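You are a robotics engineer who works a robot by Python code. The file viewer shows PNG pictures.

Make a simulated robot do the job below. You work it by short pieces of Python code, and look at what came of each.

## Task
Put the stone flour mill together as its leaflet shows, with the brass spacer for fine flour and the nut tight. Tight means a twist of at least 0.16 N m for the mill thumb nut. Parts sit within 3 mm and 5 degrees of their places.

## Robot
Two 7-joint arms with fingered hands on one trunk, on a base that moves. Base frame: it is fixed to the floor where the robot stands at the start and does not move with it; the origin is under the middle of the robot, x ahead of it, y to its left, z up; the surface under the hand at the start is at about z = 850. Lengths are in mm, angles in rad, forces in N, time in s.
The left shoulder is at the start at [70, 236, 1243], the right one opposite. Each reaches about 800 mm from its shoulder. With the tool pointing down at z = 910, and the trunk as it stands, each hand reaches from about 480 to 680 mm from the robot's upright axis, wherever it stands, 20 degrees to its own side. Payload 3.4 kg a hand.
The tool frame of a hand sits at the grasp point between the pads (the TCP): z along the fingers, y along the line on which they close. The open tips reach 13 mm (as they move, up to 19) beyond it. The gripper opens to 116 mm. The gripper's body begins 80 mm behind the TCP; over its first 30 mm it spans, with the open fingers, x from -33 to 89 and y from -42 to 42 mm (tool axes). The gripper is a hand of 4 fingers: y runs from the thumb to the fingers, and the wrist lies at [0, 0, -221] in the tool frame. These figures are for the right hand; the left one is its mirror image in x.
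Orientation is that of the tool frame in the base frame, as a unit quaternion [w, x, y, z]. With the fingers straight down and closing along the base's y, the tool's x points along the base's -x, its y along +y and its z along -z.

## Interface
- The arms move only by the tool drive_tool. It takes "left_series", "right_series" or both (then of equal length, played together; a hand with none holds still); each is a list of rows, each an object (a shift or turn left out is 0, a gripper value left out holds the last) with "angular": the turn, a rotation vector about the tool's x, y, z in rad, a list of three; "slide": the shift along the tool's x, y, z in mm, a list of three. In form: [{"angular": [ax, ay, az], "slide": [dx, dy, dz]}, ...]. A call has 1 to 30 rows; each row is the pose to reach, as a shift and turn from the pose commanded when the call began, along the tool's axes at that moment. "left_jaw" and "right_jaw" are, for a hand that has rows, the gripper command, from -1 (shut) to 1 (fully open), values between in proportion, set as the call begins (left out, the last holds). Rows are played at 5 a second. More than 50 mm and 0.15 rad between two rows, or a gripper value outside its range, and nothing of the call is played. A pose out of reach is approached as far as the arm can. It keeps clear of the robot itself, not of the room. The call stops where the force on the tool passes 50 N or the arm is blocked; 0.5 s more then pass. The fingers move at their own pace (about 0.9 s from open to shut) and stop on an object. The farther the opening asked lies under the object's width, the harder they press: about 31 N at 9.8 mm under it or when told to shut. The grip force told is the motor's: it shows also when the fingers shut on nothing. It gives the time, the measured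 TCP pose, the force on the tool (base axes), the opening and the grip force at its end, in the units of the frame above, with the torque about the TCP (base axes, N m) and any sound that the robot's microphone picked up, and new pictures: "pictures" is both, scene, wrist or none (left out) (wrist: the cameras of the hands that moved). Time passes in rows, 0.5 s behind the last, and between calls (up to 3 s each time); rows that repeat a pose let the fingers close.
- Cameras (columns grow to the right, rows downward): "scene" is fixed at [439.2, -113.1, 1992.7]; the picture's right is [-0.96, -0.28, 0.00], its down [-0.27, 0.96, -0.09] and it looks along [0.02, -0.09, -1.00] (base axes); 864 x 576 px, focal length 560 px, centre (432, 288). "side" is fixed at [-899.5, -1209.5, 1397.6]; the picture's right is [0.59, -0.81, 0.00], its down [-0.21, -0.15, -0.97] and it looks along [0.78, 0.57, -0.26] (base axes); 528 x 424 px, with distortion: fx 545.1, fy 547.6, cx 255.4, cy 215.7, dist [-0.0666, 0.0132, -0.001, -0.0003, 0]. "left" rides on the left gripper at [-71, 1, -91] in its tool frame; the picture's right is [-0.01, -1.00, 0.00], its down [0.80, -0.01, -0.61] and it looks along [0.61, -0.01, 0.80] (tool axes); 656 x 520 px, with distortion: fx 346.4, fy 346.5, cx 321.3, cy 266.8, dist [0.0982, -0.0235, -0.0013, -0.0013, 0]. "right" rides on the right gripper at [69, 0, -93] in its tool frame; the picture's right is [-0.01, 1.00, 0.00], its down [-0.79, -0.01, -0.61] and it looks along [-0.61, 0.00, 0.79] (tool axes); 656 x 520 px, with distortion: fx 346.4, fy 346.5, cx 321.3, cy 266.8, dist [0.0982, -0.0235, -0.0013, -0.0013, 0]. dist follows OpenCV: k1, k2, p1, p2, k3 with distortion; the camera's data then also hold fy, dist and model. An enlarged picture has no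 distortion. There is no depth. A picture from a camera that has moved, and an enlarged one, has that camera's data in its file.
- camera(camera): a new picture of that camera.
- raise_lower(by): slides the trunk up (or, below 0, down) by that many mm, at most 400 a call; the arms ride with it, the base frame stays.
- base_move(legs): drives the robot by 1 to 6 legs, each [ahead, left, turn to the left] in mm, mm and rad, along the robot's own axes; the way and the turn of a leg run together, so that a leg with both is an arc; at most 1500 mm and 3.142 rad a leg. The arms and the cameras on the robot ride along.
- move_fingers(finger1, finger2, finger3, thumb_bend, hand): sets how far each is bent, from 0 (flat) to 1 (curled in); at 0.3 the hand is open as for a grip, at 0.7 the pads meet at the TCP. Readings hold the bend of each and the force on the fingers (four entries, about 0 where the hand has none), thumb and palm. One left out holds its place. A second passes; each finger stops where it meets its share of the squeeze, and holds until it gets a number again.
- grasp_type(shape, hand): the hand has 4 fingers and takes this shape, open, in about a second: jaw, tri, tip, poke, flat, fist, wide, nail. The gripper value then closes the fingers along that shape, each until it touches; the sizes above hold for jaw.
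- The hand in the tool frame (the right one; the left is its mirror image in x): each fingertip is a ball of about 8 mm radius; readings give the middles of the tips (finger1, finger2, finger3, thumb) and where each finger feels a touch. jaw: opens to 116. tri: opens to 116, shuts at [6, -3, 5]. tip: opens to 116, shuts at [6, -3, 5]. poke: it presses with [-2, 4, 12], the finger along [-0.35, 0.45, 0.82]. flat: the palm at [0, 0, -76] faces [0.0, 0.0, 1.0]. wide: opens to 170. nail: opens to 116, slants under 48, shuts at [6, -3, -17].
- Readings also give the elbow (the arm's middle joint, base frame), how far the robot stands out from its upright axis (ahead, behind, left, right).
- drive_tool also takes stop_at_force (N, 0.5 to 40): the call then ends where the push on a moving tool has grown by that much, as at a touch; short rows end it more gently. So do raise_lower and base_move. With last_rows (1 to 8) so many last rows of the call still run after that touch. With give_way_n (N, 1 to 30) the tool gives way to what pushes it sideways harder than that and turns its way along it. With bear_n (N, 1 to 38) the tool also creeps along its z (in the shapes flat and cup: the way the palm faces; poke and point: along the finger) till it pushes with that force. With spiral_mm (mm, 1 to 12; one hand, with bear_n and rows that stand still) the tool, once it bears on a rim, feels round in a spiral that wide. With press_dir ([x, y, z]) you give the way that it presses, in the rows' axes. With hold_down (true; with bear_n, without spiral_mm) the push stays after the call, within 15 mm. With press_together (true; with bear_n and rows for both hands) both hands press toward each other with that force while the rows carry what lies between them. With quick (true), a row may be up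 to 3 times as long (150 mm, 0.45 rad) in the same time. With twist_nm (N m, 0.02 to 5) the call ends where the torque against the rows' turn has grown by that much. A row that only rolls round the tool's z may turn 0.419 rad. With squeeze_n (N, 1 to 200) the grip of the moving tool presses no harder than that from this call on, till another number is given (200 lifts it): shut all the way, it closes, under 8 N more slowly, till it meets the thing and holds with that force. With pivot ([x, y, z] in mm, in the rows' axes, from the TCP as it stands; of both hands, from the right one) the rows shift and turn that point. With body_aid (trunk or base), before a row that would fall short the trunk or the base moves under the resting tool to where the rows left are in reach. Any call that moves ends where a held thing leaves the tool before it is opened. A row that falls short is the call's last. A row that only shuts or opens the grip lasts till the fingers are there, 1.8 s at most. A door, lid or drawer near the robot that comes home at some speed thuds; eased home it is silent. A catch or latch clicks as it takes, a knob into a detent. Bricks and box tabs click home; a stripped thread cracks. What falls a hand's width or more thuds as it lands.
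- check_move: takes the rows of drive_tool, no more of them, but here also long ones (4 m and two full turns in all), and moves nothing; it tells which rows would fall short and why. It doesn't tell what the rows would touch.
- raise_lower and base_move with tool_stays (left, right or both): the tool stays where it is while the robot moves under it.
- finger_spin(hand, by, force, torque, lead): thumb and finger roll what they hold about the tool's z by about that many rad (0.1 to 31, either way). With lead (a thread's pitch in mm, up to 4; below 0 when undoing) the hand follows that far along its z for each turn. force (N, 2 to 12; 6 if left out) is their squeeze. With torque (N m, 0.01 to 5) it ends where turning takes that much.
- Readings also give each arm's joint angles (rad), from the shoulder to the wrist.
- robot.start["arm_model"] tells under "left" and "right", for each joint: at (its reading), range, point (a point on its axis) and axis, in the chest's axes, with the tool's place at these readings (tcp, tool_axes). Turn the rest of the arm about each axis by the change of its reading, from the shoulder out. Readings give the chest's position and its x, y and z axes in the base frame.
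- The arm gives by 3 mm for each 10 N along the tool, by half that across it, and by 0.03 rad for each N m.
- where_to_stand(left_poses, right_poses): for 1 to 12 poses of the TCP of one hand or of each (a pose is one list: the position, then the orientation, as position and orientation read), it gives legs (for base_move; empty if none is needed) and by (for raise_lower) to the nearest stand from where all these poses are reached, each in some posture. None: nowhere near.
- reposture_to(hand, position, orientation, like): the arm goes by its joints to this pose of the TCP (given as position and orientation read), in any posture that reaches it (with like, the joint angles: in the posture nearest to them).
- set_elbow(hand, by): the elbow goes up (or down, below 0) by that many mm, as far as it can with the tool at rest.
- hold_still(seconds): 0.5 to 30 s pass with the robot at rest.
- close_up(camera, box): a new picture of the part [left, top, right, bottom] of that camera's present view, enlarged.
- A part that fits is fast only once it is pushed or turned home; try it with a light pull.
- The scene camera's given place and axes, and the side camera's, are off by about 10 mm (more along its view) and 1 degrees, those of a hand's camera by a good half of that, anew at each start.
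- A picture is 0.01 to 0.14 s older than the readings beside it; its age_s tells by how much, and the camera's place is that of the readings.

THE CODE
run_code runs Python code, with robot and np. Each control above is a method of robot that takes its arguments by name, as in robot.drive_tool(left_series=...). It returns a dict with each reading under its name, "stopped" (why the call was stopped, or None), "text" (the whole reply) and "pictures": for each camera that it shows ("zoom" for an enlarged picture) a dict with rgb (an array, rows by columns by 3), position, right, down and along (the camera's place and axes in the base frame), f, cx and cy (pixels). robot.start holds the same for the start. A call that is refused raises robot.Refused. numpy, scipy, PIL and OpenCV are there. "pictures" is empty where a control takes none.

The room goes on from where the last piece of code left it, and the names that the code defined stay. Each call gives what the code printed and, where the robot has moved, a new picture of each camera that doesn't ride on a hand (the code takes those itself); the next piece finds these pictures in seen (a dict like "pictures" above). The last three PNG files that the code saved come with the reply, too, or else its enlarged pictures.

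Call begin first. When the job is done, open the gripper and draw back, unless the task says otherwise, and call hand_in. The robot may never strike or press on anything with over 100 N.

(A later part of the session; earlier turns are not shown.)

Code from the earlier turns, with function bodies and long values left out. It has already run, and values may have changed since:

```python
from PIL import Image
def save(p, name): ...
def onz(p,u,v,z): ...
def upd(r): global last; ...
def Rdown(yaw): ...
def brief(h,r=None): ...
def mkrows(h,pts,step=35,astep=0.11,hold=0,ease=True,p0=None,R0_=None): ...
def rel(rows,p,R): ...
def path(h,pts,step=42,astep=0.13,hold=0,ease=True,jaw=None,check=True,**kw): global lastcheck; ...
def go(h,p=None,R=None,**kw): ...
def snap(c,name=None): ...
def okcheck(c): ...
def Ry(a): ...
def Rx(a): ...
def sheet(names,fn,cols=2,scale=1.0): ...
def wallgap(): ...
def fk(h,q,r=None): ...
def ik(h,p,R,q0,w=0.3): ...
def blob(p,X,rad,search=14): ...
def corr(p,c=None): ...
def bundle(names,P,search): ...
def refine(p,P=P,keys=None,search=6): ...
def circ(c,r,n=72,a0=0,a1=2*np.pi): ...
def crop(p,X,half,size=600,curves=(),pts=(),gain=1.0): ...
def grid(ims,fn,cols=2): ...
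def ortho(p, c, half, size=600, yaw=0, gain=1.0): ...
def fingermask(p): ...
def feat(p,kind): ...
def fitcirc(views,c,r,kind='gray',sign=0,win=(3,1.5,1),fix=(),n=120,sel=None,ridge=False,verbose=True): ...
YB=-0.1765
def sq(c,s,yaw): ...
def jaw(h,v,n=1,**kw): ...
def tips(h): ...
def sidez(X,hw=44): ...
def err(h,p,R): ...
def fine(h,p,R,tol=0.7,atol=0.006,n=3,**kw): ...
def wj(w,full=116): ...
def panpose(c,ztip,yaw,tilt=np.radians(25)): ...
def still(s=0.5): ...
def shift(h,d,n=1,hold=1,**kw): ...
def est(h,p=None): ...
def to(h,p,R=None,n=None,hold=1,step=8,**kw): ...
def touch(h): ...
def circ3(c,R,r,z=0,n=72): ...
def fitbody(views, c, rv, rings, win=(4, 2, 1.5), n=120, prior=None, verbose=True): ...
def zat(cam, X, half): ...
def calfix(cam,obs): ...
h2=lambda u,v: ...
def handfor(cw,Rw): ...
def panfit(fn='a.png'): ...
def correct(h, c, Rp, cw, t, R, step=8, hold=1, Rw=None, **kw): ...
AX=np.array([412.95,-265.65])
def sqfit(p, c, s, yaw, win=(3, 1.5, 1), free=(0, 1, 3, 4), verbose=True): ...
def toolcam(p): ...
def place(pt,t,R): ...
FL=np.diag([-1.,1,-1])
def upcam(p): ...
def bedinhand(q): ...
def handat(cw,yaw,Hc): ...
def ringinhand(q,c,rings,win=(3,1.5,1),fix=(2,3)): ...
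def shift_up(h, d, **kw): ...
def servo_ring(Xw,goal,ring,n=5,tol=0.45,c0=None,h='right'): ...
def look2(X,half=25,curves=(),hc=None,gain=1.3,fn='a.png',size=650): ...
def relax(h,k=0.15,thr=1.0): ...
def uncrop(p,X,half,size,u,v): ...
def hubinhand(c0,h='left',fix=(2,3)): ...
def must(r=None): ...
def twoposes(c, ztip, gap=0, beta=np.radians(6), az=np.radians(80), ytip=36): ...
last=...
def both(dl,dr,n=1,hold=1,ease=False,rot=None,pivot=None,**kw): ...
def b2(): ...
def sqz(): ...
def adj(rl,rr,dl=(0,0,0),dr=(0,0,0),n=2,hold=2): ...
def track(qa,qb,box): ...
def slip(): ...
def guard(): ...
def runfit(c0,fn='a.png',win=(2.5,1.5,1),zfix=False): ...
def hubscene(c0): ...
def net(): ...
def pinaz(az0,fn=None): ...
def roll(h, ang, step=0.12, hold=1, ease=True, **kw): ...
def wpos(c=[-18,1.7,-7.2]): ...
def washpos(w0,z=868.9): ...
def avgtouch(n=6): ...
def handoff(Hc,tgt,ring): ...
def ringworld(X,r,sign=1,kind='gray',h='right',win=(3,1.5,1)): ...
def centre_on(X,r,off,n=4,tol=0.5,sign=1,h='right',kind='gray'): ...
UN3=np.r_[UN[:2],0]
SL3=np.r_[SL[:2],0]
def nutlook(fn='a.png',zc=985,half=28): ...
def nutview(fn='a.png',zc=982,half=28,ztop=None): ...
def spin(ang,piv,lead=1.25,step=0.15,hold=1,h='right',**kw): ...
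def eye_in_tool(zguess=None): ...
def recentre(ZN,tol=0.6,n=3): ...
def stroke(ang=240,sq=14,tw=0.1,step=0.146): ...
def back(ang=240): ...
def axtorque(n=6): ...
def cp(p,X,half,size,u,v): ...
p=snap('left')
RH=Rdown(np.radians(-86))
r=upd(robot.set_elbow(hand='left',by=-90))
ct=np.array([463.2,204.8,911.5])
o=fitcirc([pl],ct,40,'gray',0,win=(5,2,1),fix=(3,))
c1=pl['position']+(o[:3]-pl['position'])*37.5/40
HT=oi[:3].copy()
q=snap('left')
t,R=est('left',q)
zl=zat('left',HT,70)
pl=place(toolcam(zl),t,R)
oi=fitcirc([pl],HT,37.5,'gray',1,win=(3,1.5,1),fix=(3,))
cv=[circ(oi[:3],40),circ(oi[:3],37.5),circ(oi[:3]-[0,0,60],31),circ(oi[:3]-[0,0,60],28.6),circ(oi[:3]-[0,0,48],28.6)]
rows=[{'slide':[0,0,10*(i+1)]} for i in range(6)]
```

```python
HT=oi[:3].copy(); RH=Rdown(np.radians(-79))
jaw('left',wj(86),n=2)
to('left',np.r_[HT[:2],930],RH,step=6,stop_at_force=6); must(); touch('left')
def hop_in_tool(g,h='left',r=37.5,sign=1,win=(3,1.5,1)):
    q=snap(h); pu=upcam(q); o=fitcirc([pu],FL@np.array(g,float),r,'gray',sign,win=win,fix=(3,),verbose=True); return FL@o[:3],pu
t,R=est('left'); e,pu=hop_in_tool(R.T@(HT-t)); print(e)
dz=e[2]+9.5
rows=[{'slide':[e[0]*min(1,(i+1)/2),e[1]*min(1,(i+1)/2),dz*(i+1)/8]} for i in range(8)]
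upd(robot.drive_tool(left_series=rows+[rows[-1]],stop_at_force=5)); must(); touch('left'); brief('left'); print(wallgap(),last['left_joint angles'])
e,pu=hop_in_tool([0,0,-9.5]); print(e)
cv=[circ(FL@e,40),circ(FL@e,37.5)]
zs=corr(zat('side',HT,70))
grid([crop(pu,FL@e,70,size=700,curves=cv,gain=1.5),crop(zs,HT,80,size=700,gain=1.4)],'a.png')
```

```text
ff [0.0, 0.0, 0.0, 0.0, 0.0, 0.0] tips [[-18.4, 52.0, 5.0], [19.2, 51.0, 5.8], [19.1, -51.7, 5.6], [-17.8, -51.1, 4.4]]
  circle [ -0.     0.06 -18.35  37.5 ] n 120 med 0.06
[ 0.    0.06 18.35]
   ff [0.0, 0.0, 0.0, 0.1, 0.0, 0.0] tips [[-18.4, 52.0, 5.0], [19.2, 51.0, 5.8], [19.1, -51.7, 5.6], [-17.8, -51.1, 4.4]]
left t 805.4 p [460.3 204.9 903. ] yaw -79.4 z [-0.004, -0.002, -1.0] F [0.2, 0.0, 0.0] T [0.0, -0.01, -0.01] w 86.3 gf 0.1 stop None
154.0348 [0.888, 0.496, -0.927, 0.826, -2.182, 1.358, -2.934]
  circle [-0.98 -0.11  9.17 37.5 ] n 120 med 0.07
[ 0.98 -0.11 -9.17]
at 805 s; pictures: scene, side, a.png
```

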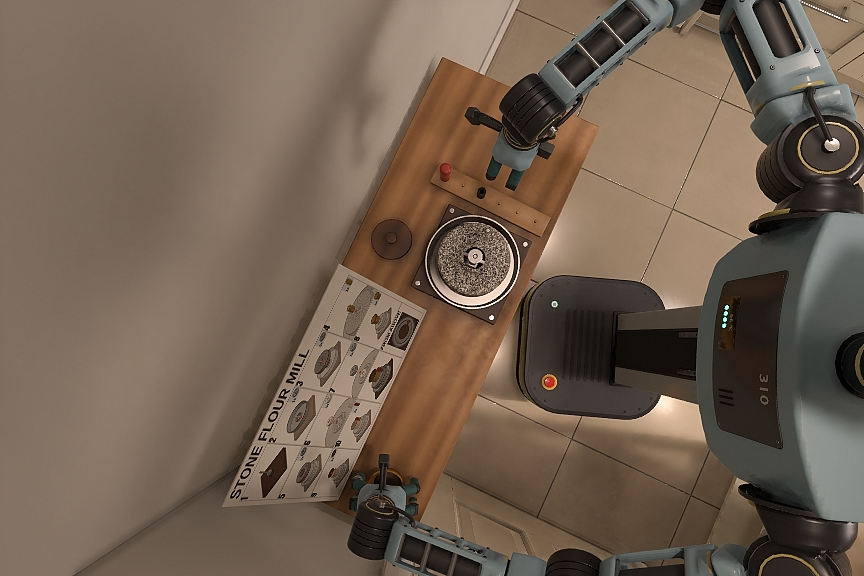

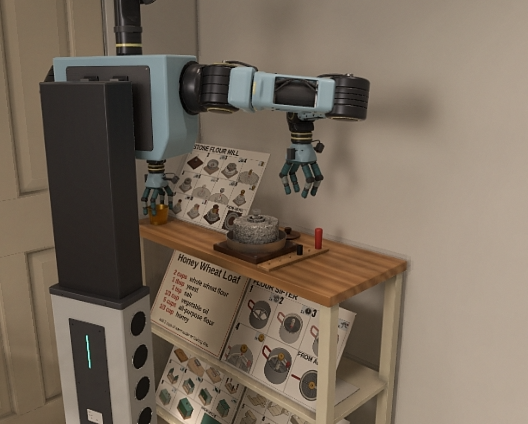

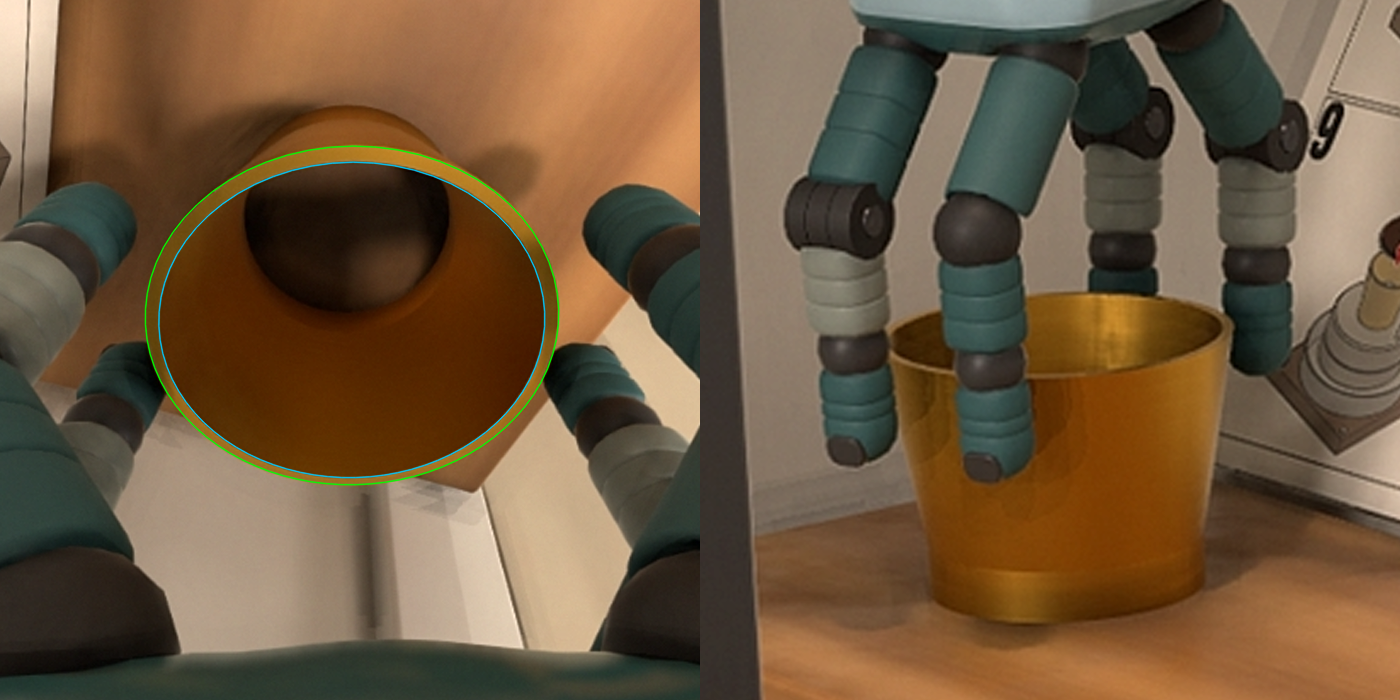

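```python
upd(robot.drive_tool(left_series=[{'slide':[0.8,0,0]}]*2))
jaw('left',wj(72),n=2,squeeze_n=14); touch('left')
jaw('left',-1,n=6,squeeze_n=14); touch('left'); brief('left')
e,pu=hop_in_tool([0,0,-9.5]); print(e)
shift('left',[0,0,10],n=6,hold=3,stop_at_force=10); touch('left'); brief('left'); print(last.get('left_mean force'))
e,pu=hop_in_tool(e); print(e)
cv=[circ(FL@e,40),circ(FL@e,37.5),circ(FL@e-[0,0,60],28.6),circ(FL@e-[0,0,60],31)]
zs=corr(zat('side',HT,70))
grid([crop(pu,FL@e,70,size=700,curves=cv,gain=1.5),crop(zs,HT,80,size=700,gain=1.4)],'a.png')
```

```text
ff [0.0, 0.1, 0.1, 0.1, 0.0, 0.0] tips [[-19.0, 43.9, 5.6], [18.7, 44.4, 5.6], [19.0, -44.2, 4.5], [-17.8, -44.9, 4.9]]
   ff [12.0, 12.2, 11.8, 0.0, 12.4, 0.1] tips [[-18.8, 38.5, 4.1], [19.3, 39.5, 4.6], [19.5, -38.7, 5.2], [-19.5, -37.9, 4.1]]
    left_touch [[-15.6, 33.6, 1.5], [16.2, 36.5, 2.3], [15.9, -34.4, 2.9], [-16.8, -33.0, 3.3]]
left t 809.4 p [459.  206.6 902.7] yaw -79.4 z [-0.001, -0.002, -1.0] F [0.8, 0.5, -0.3] T [0.02, 0.02, 0.03] w 61.5 gf 14.3 stop None
  circle [-0.15 -1.21  9.57 37.5 ] n 97 med 0.06
[ 0.15 -1.21 -9.57]
   ff [12.2, 12.3, 11.7, 0.0, 12.4, 0.1] tips [[-18.8, 38.5, 4.1], [19.3, 39.5, 4.6], [19.5, -38.7, 5.2], [-19.5, -37.9, 4.1]]
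    left_touch [[-15.9, 33.7, 2.8], [17.1, 36.2, 2.1], [15.4, -34.4, 1.9], [-17.4, -33.1, 3.4]]
left t 811.4 p [459.1 206.2 912.3] yaw -79.4 z [-0.001, -0.002, -1.0] F [-0.5, -0.3, -0.8] T [0.0, 0.02, -0.01] w 61.5 gf 13.9 stop None
[0.08, -0.23, -1.01]
  circle [-0.16 -1.22  9.58 37.5 ] n 98 med 0.06
[ 0.16 -1.22 -9.58]
at 811 s; pictures: scene, side, a.png
```

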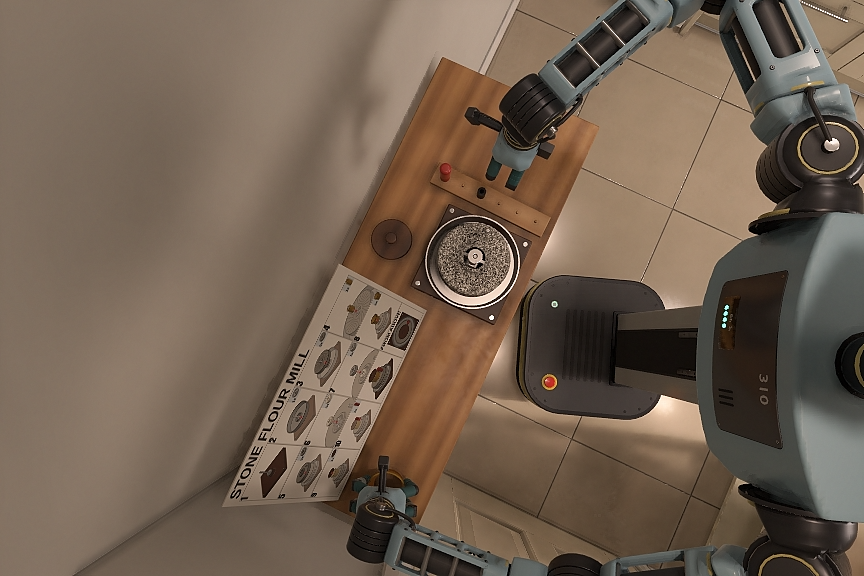

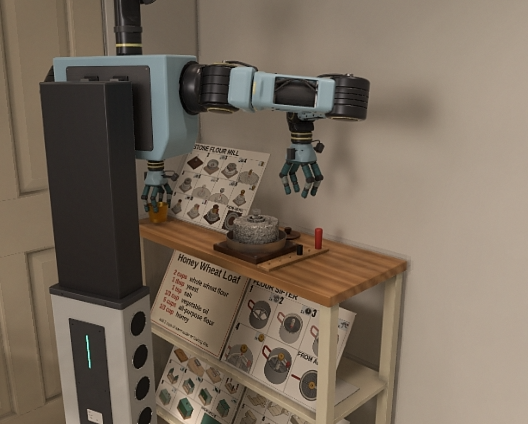

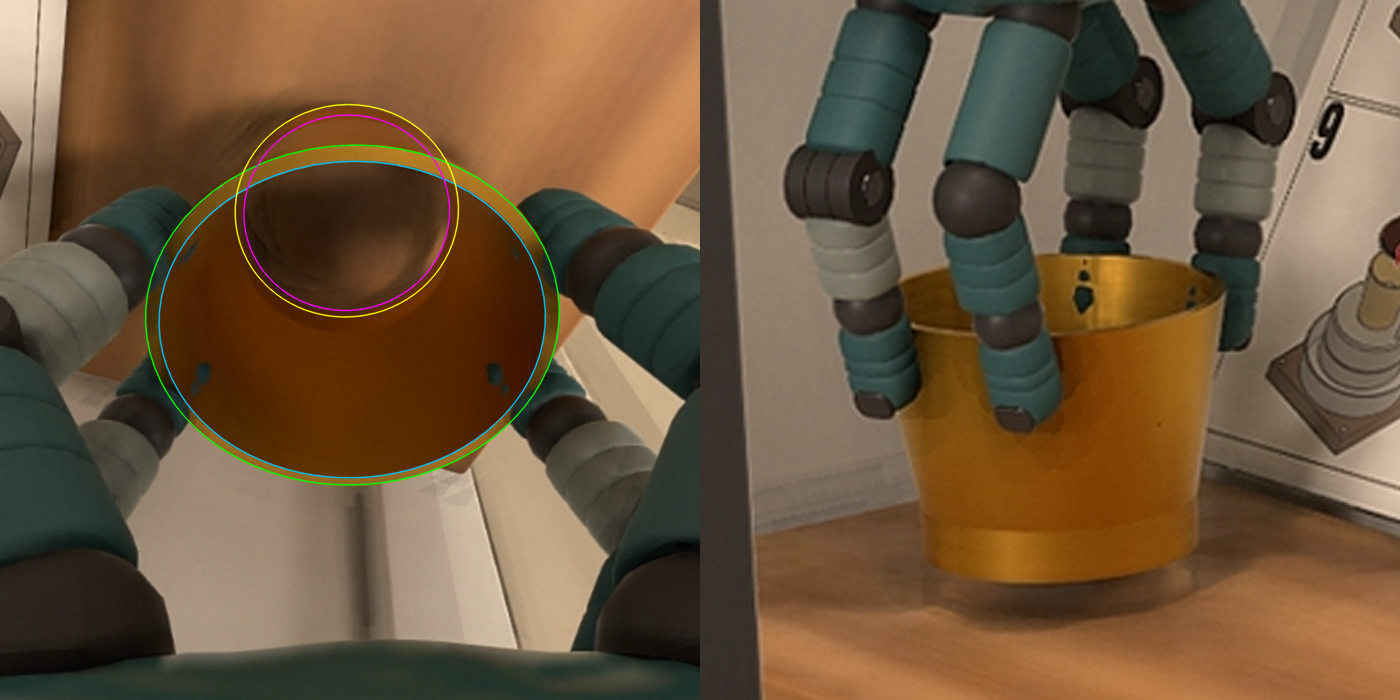

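```python
go('right',np.array([385,-530,1060.]),Rdown(np.radians(170)),step=14); must()
jaw('left',-1,n=2,squeeze_n=10); touch('left')
go('left',np.array([452,185,950.]),RH,step=6,stop_at_force=8); must(); print(wallgap())
go('left',np.array([430,20,1010.]),Rdown(np.radians(-65)),step=12); must(); print(wallgap()); touch('left')
e,pu=hop_in_tool(e); print(e)
RH2=Rdown(np.radians(-55))
go('left',np.array([415,-100,1060.]),RH2,step=12); must(); print(wallgap())
go('left',np.r_[AX[:2],1060.]-RH2@np.r_[e[:2],0],RH2,step=12); must(); touch('left'); brief('left'); print(last['left_joint angles'])
e,pu=hop_in_tool(e); print(e)
cv=[circ(FL@e,40),circ(FL@e,37.5),circ(FL@e-[0,0,60],28.6),circ(FL@e-[0,0,60],31)]
X=np.r_[AX[:2],1000]
zs=corr(zat('side',X,80))
grid([crop(pu,FL@e-[0,0,40],70,size=700,curves=cv,gain=1.5),crop(zs,X,80,size=700,gain=1.4)],'a.png')
```

```text
ff [9.9, 10.1, 9.7, 0.0, 9.4, 0.0] tips [[-18.8, 38.5, 4.1], [18.5, 41.2, 4.8], [18.4, -39.8, 4.8], [-19.5, -37.9, 4.1]]
    left_touch [[-16.1, 33.9, 1.6], [17.0, 35.8, 2.1], [15.7, -35.6, 2.4], [-17.2, -33.5, 3.5]]
133.1283
166.2395
   ff [9.3, 9.7, 9.7, 0.0, 9.6, 0.1] tips [[-18.8, 38.5, 4.1], [18.5, 41.2, 4.8], [18.4, -39.8, 4.8], [-17.8, -37.4, 3.9]]
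    left_touch [[-16.4, 33.5, 1.5], [16.7, 36.4, 1.0], [15.6, -35.4, 2.2], [-17.0, -33.0, 3.3]]
  circle [ 1.09 -0.28 12.99 37.5 ] n 76 med 0.24
[ -1.09  -0.28 -12.99]
207.70749999999998
   ff [9.3, 9.4, 9.6, 0.1, 9.6, 0.1] tips [[-18.8, 38.5, 4.1], [18.5, 41.2, 4.8], [19.3, -38.9, 6.0], [-17.8, -37.4, 3.9]]
    left_touch [[-15.9, 33.5, 1.6], [16.3, 35.5, 1.8], [17.3, -34.6, 3.1], [-17.5, -33.2, 3.2]]
left t 830.7 p [ 413.5 -264.1 1060.5] yaw -54.8 z [0.003, -0.004, -1.0] F [-0.2, 0.4, -0.7] T [0.0, 0.02, -0.02] w 61.4 gf 9.5 stop None
[1.173, -0.278, -1.278, 1.03, -2.112, 1.688, -1.491]
  circle [ 4.05 -0.85 15.52 37.5 ] n 78 med 0.07
[ -4.05  -0.85 -15.52]
at 831 s; pictures: scene, side, a.png
```

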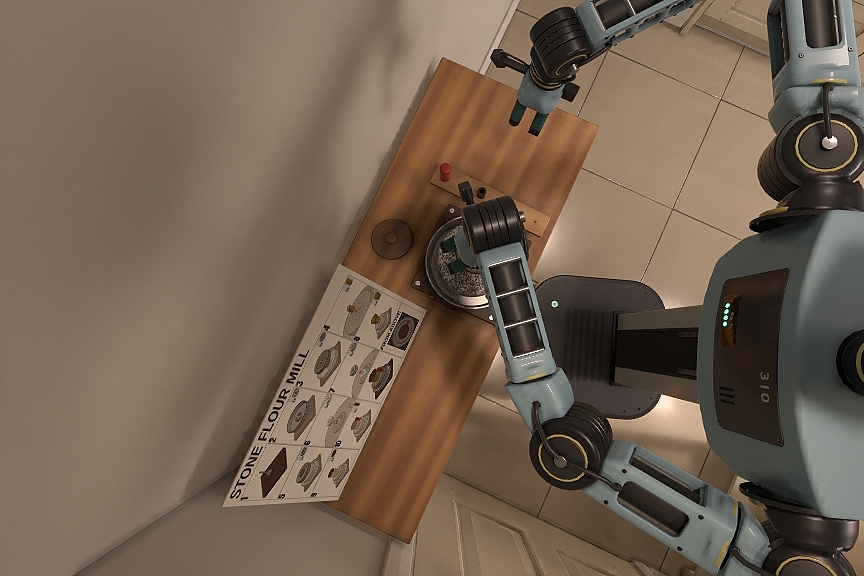

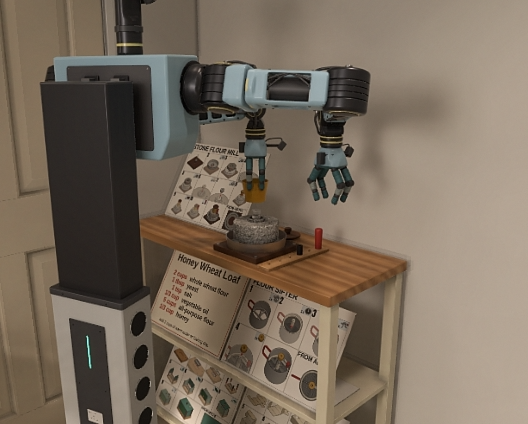

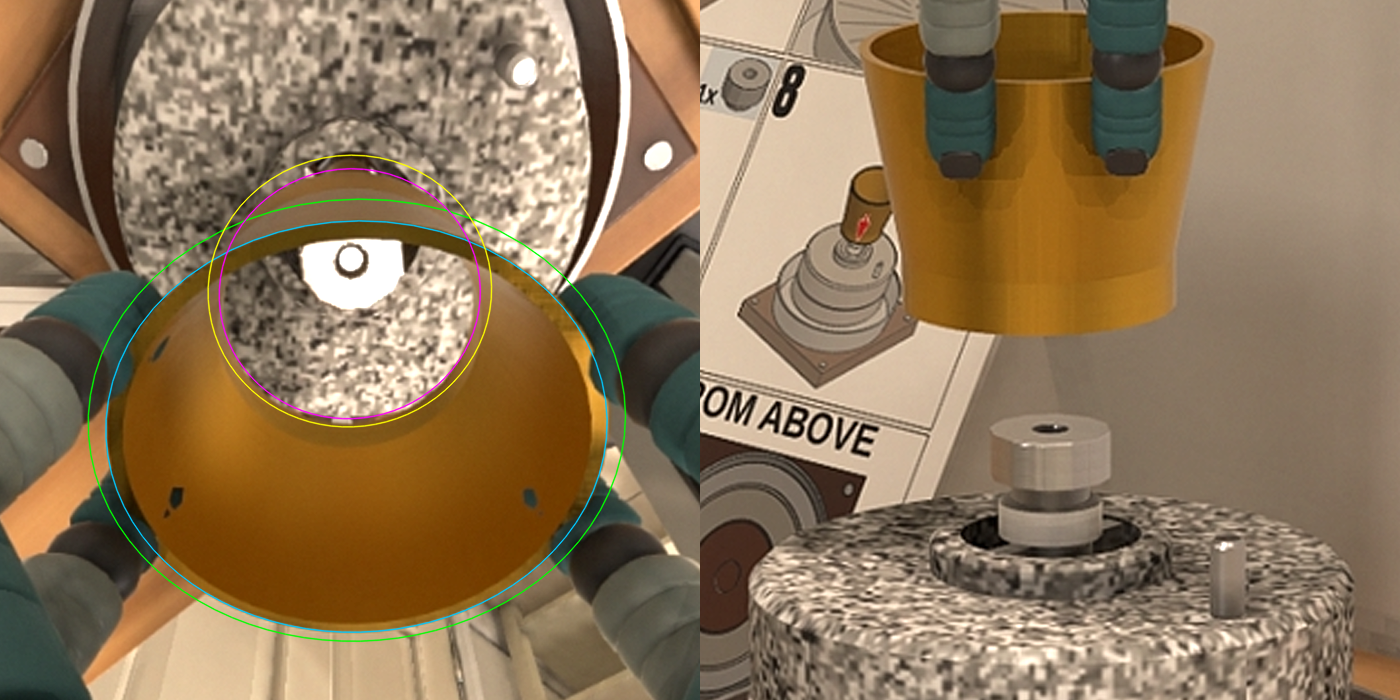

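```python
EH=np.array([0.16,-1.22,-9.58])
shift('left',2.0*SL3+[0,0,-20],n=6,hold=0,stop_at_force=4); must()
shift('left',[0,0,-26],n=8,hold=1,stop_at_force=4); must(); brief('left')
def hopview(fn='a.png',zb=964):
    q=zat('left',np.r_[AX[:2],990],70); pu=upcam(q)
    e=FL@EH
    cv=[circ(e,40),circ(e,37.5),circ(e-[0,0,60],28.6),circ(e-[0,0,60],31)]
    X=np.r_[AX[:2],965]
    zs=corr(zat('side',X,45))
    grid([crop(pu,e-[0,0,55],50,size=700,curves=cv,gain=1.5),crop(zs,X,42,size=700,gain=1.4,curves=[circ(np.r_[AX[:2],zb],31),circ(np.r_[AX[:2],947],28),circ(np.r_[AX[:2],955],28)])],fn)
    return zs,pu
zs,pu=hopview()
```

```text
left t 834.5 p [ 415.5 -266.6 1014.9] yaw -54.7 z [0.003, -0.004, -1.0] F [0.3, -1.0, -1.0] T [-0.02, -0.03, 0.01] w 61.4 gf 9.9 stop None
at 834 s; pictures: scene, side, a.png
```

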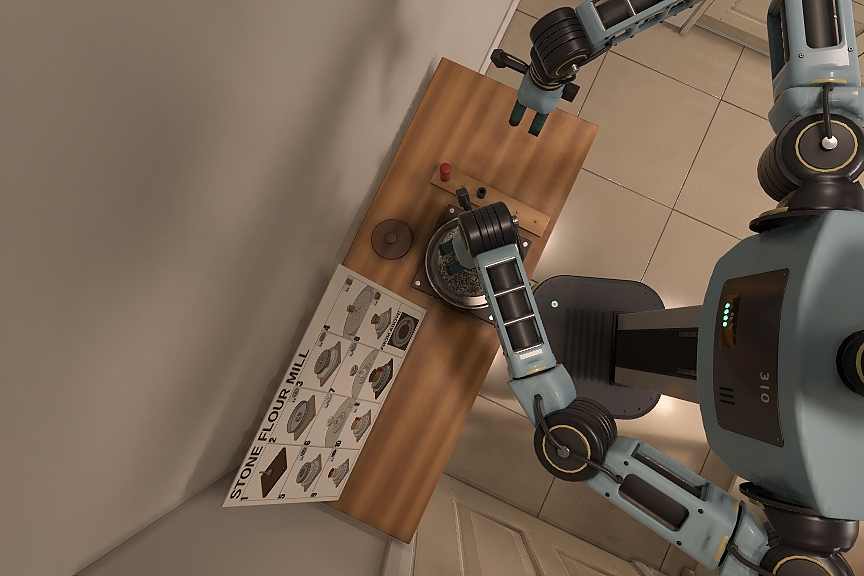

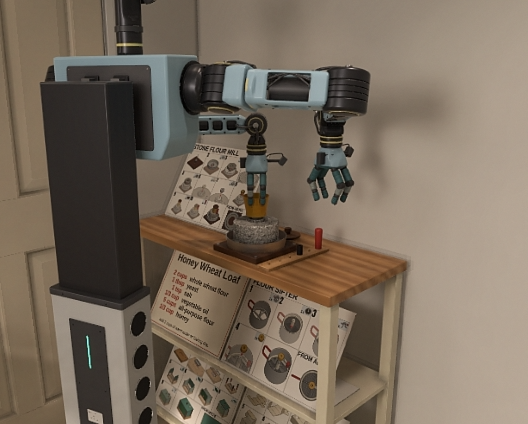

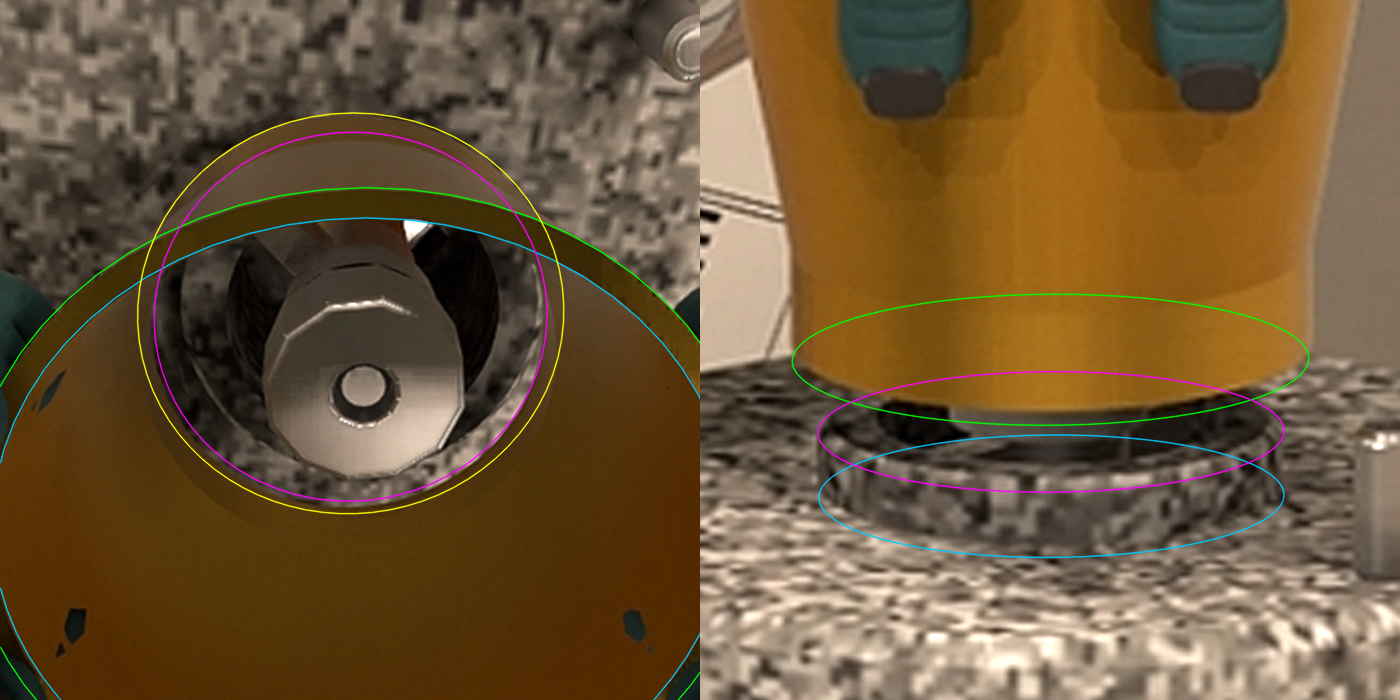

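```python
def hop_off(pu,zb):
    e=FL@EH; zb_t=e[2]-60
    on=fitcirc([pu],np.r_[e[:2]+[0,G0],zb_t+981.4-zb],13.4,'gray',-1,win=(2.5,1.2,0.8),fix=(2,3),sel='far')
    oe=fitcirc([pu],np.r_[on[:2],zb_t+956-zb],21,'gray',1,win=(1.2,0.8),fix=(2,3))
    return FL@(on[:3]-np.r_[e[:2],on[2]]),FL@(oe[:3]-np.r_[e[:2],oe[2]])
G0=-1.8
print(hop_off(pu,965.7))
upd(robot.drive_tool(left_series=[{'slide':[0,-0.9,2]},{'slide':[0,-1.8,4.5]},{'slide':[0,-1.8,6.5]},{'slide':[0,-1.8,6.5]}],stop_at_force=3)); brief('left')
zs,pu=hopview(zb=959.2); G0=0
print(hop_off(pu,959.2))
```

```text
circle [ -1.15  -3.19 -34.72  13.4 ] n 65 med 0.18
  circle [ -1.17  -3.29 -60.12  21.  ] n 94 med 0.29
(array([ 0.99, -1.97,  0.  ]), array([ 1.01, -2.07,  0.  ]))
left t 835.8 p [ 413.3 -268.7 1008.3] yaw -54.8 z [0.004, -0.005, -1.0] F [-0.1, 0.2, -0.5] T [-0.01, 0.02, 0.03] w 61.4 gf 9.9 stop None
  circle [ -0.94  -0.75 -28.22  13.4 ] n 65 med 0.26
  circle [ -0.94  -1.13 -53.62  21.  ] n 95 med 0.22
(array([0.78, 0.47, 0.  ]), array([0.78, 0.09, 0.  ]))
at 836 s; pictures: scene, side, a.png
```

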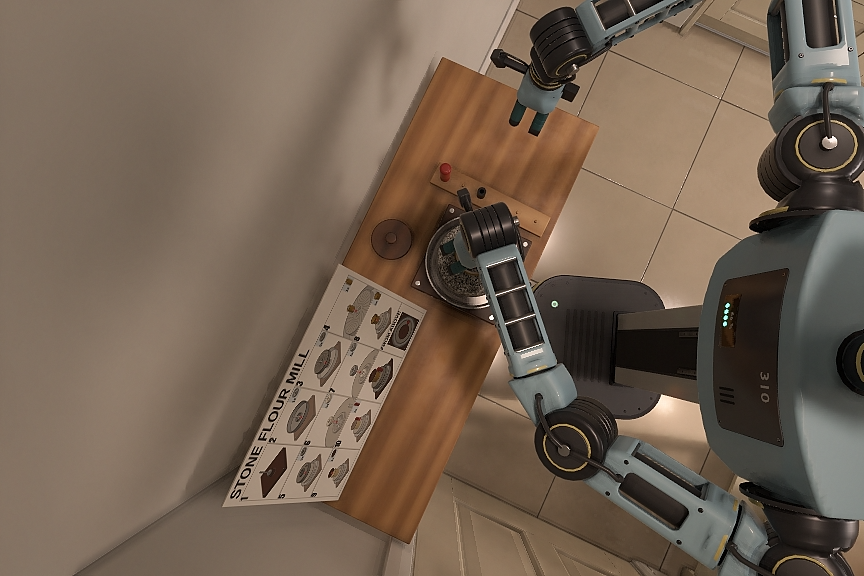

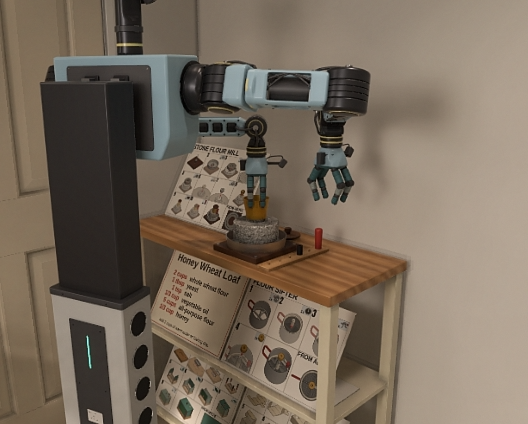

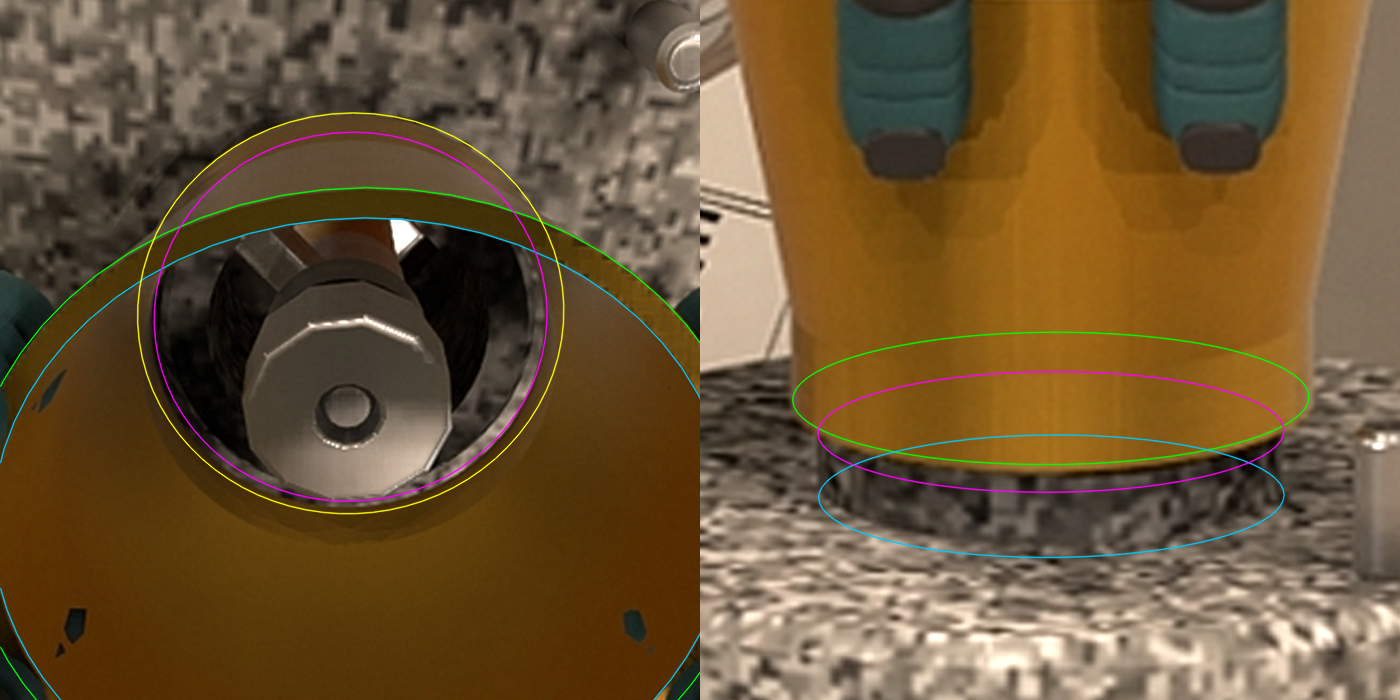

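```python
rows=[{'slide':[0.3,0.1,0.7*(i+1)]} for i in range(21)]
upd(robot.drive_tool(left_series=rows,stop_at_force=4)); brief('left'); touch('left')
still(0.6); print(last['left_mean force'])
zs,pu=hopview(zb=947)
```

```text
left t 839.8 p [ 412.8 -266.7  998. ] yaw -54.8 z [-0.0, -0.004, -1.0] F [0.1, 0.2, 0.1] T [0.01, 0.03, -0.02] w 61.6 gf 10.2 stop stopped in row 18 (left hand): the force on the tool changed by as much as was asked; the commanded pose now lies on the row's line, as far along as the tool got
   ff [9.1, 9.8, 9.5, 0.1, 9.4, 0.1] tips [[-18.8, 38.5, 4.1], [18.5, 41.2, 4.8], [19.3, -38.9, 6.0], [-17.8, -37.4, 3.9]]
    left_touch [[-16.4, 34.8, 1.6], [17.5, 37.0, 2.1], [16.1, -34.5, 1.9], [-16.6, -33.2, 2.6]]
[-0.11, -0.22, -0.36]
at 840 s; pictures: scene, side, a.png
```

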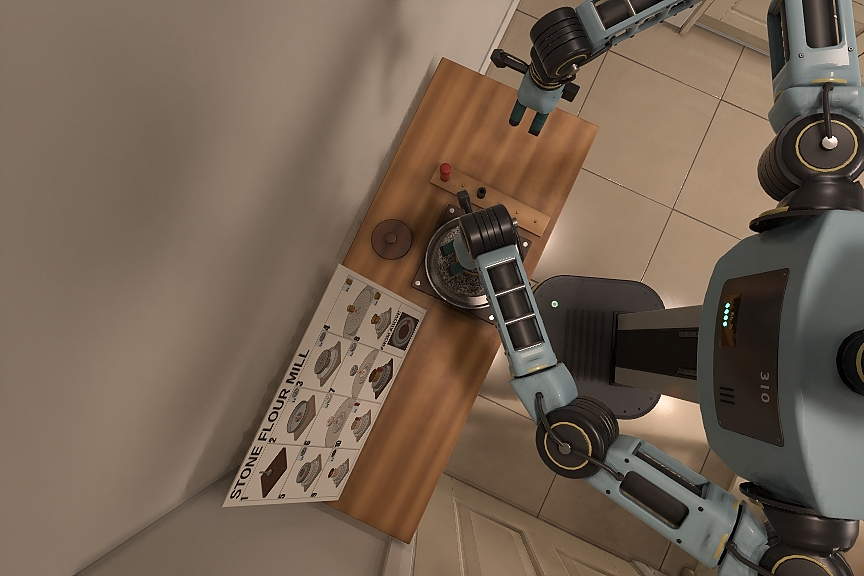

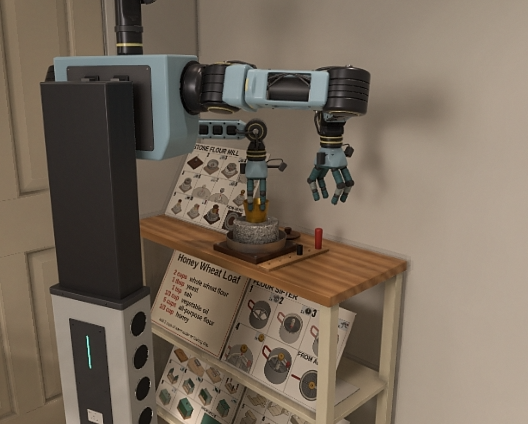

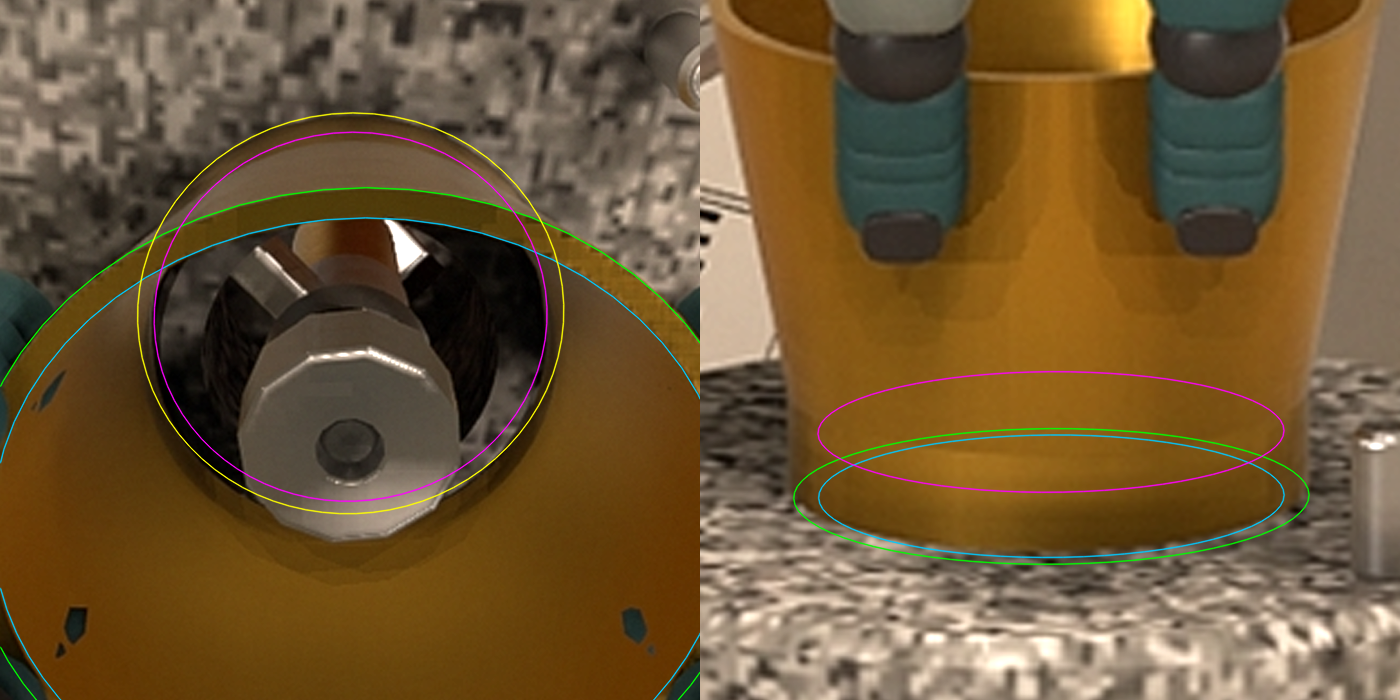

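```python
rows=[{'slide':[0,0,0.6*(i+1)]} for i in range(8)]
upd(robot.drive_tool(left_series=rows,stop_at_force=8)); brief('left'); print([l for l in last['text'].split('\n') if 'sound' in l or 'click' in l])
still(0.6); print(last['left_mean force'])
jaw('left',wj(88),n=3); touch('left')
shift('left',[0,0,50],n=8,hold=1,stop_at_force=4); must(); touch('left')
X=np.r_[AX[:2],980]
zs=corr(zat('side',X,70)); q=snap('left'); t,R=est('left',q); pl=place(toolcam(zat('left',X,70)),t,R)
cv=[circ(np.r_[AX[:2],948],31),circ(np.r_[AX[:2],1008],40)]
grid([crop(pl,X,70,size=700,gain=1.4),crop(zs,X,60,size=700,gain=1.4,curves=cv)],'a.png')
LD=np.array([583.6,-273.3,870])
z1=corr(zat('scene',LD,70)); 
Image.fromarray(ortho(z1,np.r_[LD[:2],865],60,size=600,yaw=YB,gain=1.8)).save('b.png')
```

```text
left t 842.6 p [ 413.  -266.8  997.7] yaw -54.8 z [0.004, -0.005, -1.0] F [0.0, -0.4, -0.3] T [-0.01, 0.04, -0.01] w 61.2 gf 9.5 stop stopped in row 8 (left hand): the force on the tool changed by as much as was asked; the commanded pose now lies on the row's line, as far along as the tool got
[]
[0.0, 0.2, 0.37]
   ff [0.0, 0.0, 0.0, 0.0, 0.0, 0.0] tips [[-18.8, 53.8, 4.7], [18.7, 53.0, 4.8], [18.9, -52.0, 5.3], [-17.5, -52.1, 3.9]]
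   ff [0.1, 0.1, 0.1, 0.1, 0.0, 0.1] tips [[-18.8, 53.8, 4.7], [18.7, 53.0, 4.8], [18.9, -52.0, 5.3], [-17.5, -52.1, 3.9]]
at 847 s; pictures: scene, side, a.png, b.png
```

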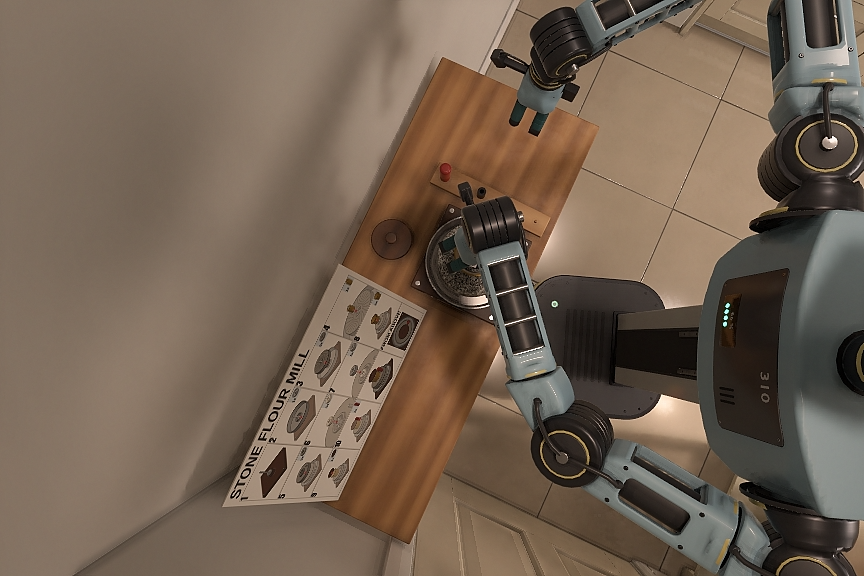

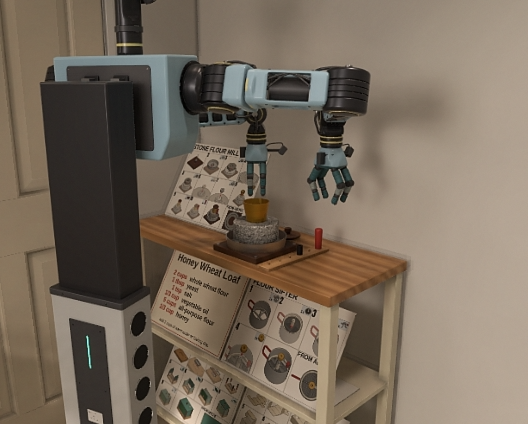

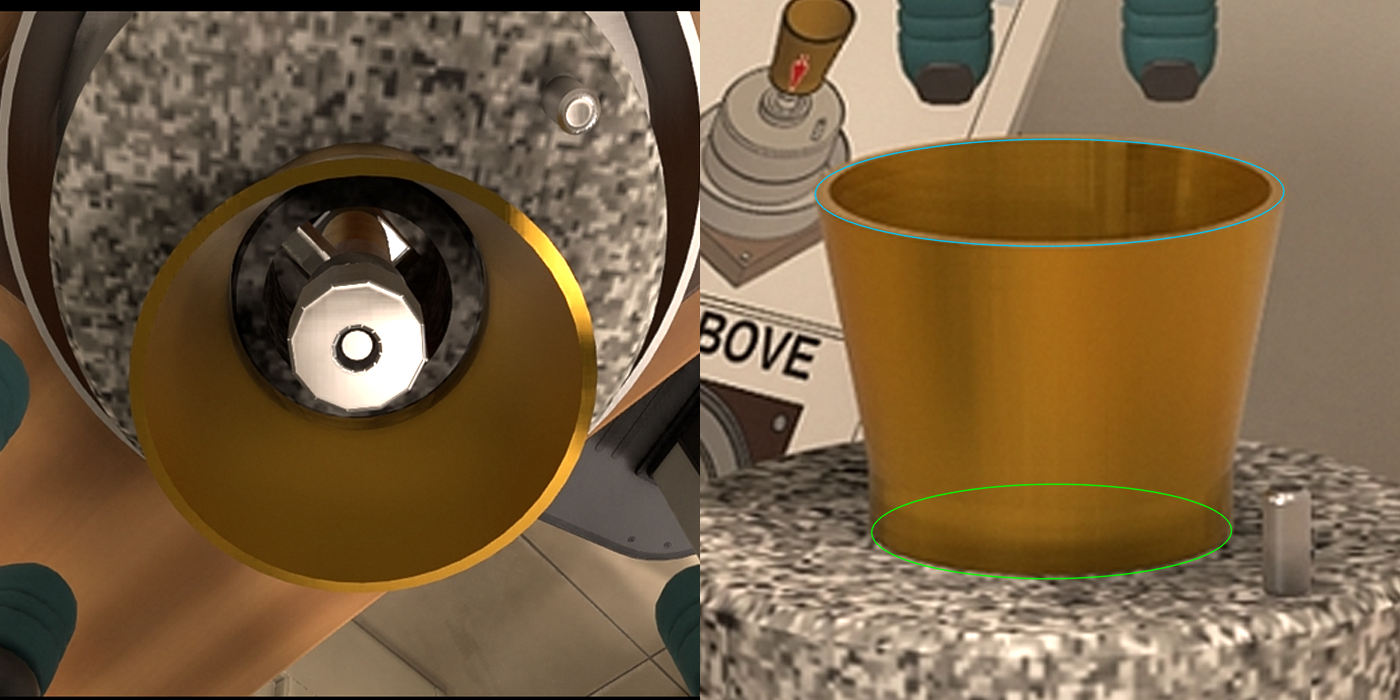

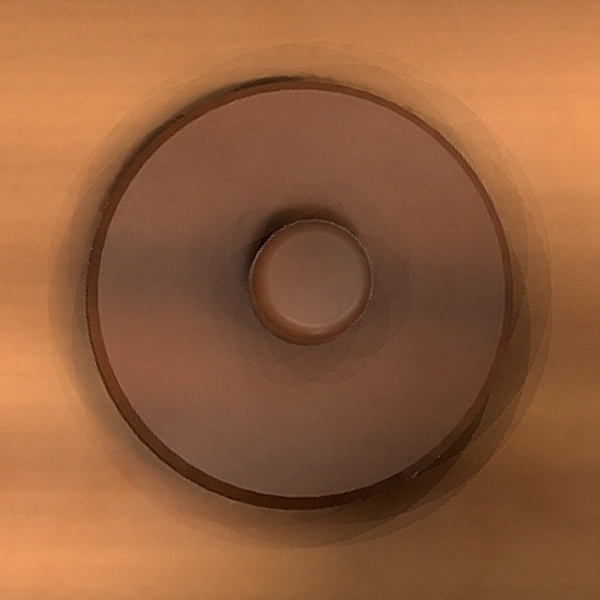

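```python
go('left',np.array([405,-200,1090.]),RH2,step=12); must()
go('left',np.array([395,-10,1130.]),Rdown(np.radians(-30)),step=14); must(); print(wallgap())
go('right',np.array([440,-480,1110.]),Rdown(np.radians(110)),step=14); must()
r=upd(robot.raise_lower(by=-80)); print(r['stopped'],r['chest position'],wallgap()); brief('left'); brief('right')
RL=Rdown(np.radians(95))
go('right',np.array([545,-350,1000.]),RL,step=12,stop_at_force=8); must(); brief('right'); print(last['right_joint angles'],last['right_elbow'])
p=snap('right'); save(p,'a.png')
z=zat('side',LD,60); save(z,'b.png')
```

```text
123.64259999999999
None [-43.0, -199.6, 1274.9] 125.05879999999999
left t 858.8 p [ 393.7  -10.  1051.8] yaw -29.7 z [-0.001, -0.004, -1.0] F [-0.1, 0.6, -0.9] T [0.01, 0.02, -0.01] w 88.4 gf 0.1 stop None
right t 858.8 p [ 440.2 -480.2 1030. ] yaw 110.2 z [0.001, -0.006, -1.0] F [0.3, 0.8, -0.4] T [-0.03, -0.01, 0.04] w 43.5 gf 0.0 stop None
right t 866.6 p [ 543.7 -347.6 1000. ] yaw 94.8 z [-0.004, 0.004, -1.0] F [0.0, -0.8, 0.7] T [0.0, 0.02, 0.01] w 43.5 gf 0.0 stop None
[1.401, 0.747, -1.461, 1.363, -1.688, 1.536, 0.707] [307.1, -546.8, 1236.4]
at 867 s; pictures: scene, side, a.png, b.png
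```

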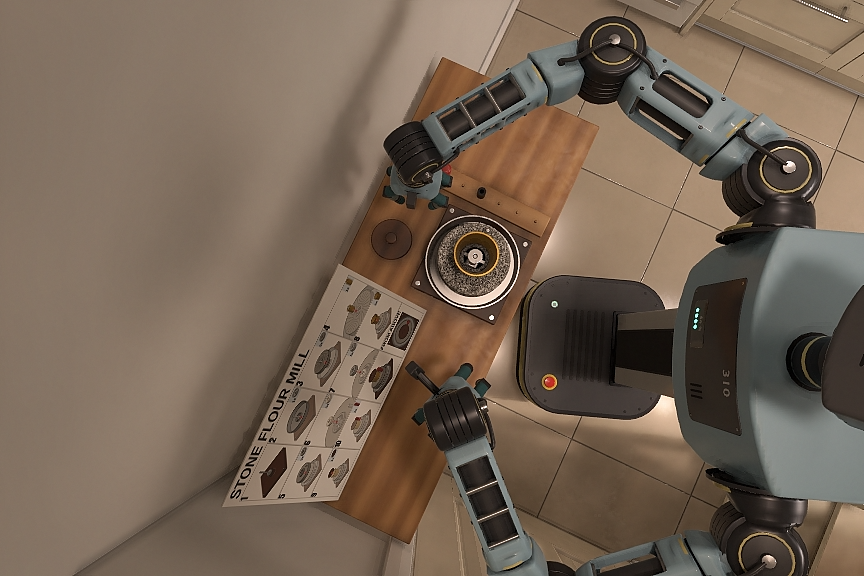

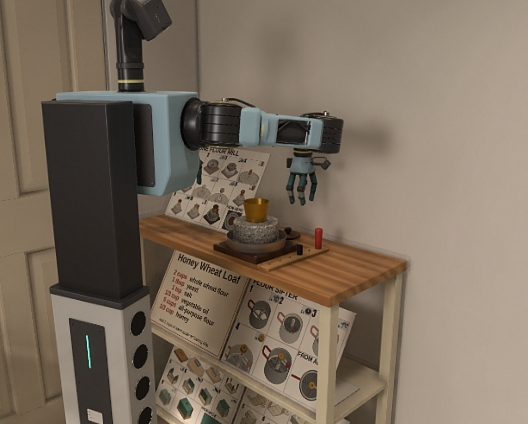

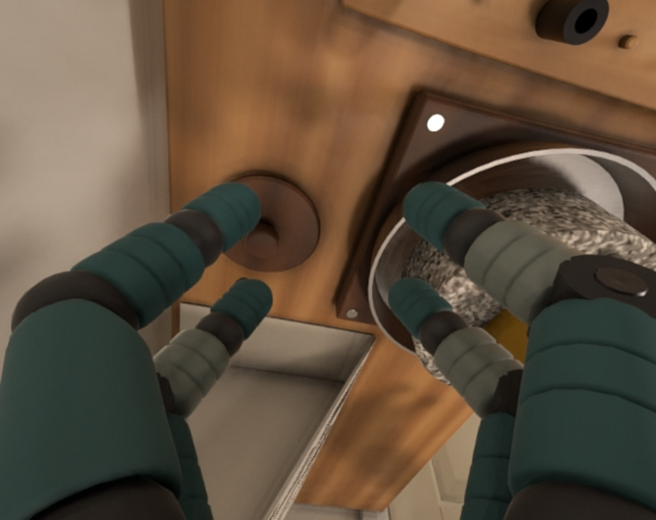

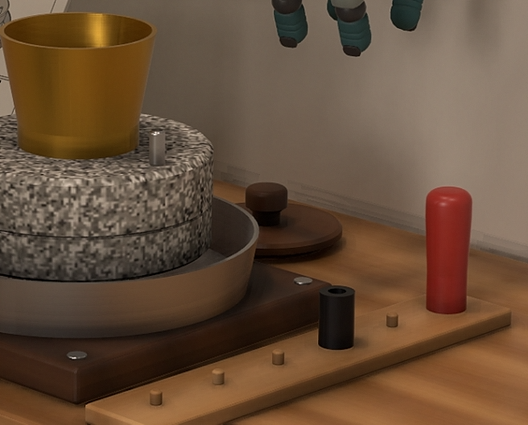

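```python
pc=corr(p)
for uv in [(164,5),(171,200),(176,320)]:
    X=onz(pc,*uv,851.5); print(np.round(X,1),(X-LD)@UN3)
zs=corr(zat('side',LD,45)); zc=corr(zat('scene',LD,50))
kn=np.array([583.6,-273.3,882.])
o=fitcirc([zc],np.r_[kn[:2],864],40.7,'chroma',0,win=(2,1),fix=(2,))
kn[:2]=o[:2]
cv=[circ(np.r_[kn[:2],886],11),circ(np.r_[kn[:2],875],12),circ(np.r_[kn[:2],864],41),circ(np.r_[kn[:2],858],42.5),circ(np.r_[kn[:2],864],7)]
grid([crop(zs,LD,48,size=700,gain=2.0,curves=cv),crop(zc,LD,48,size=700,gain=2.0,curves=cv)],'a.png')
```

```text
[ 634.3 -401.1  851.5] 72.34725208810406
[ 655.3 -286.   851.5] 72.86049109567247
[ 675.6 -154.8  851.5] 69.85252104010203
  circle [ 584.97 -273.98  864.     40.78] n 120 med 0.04
at 867 s; pictures: a.png
```

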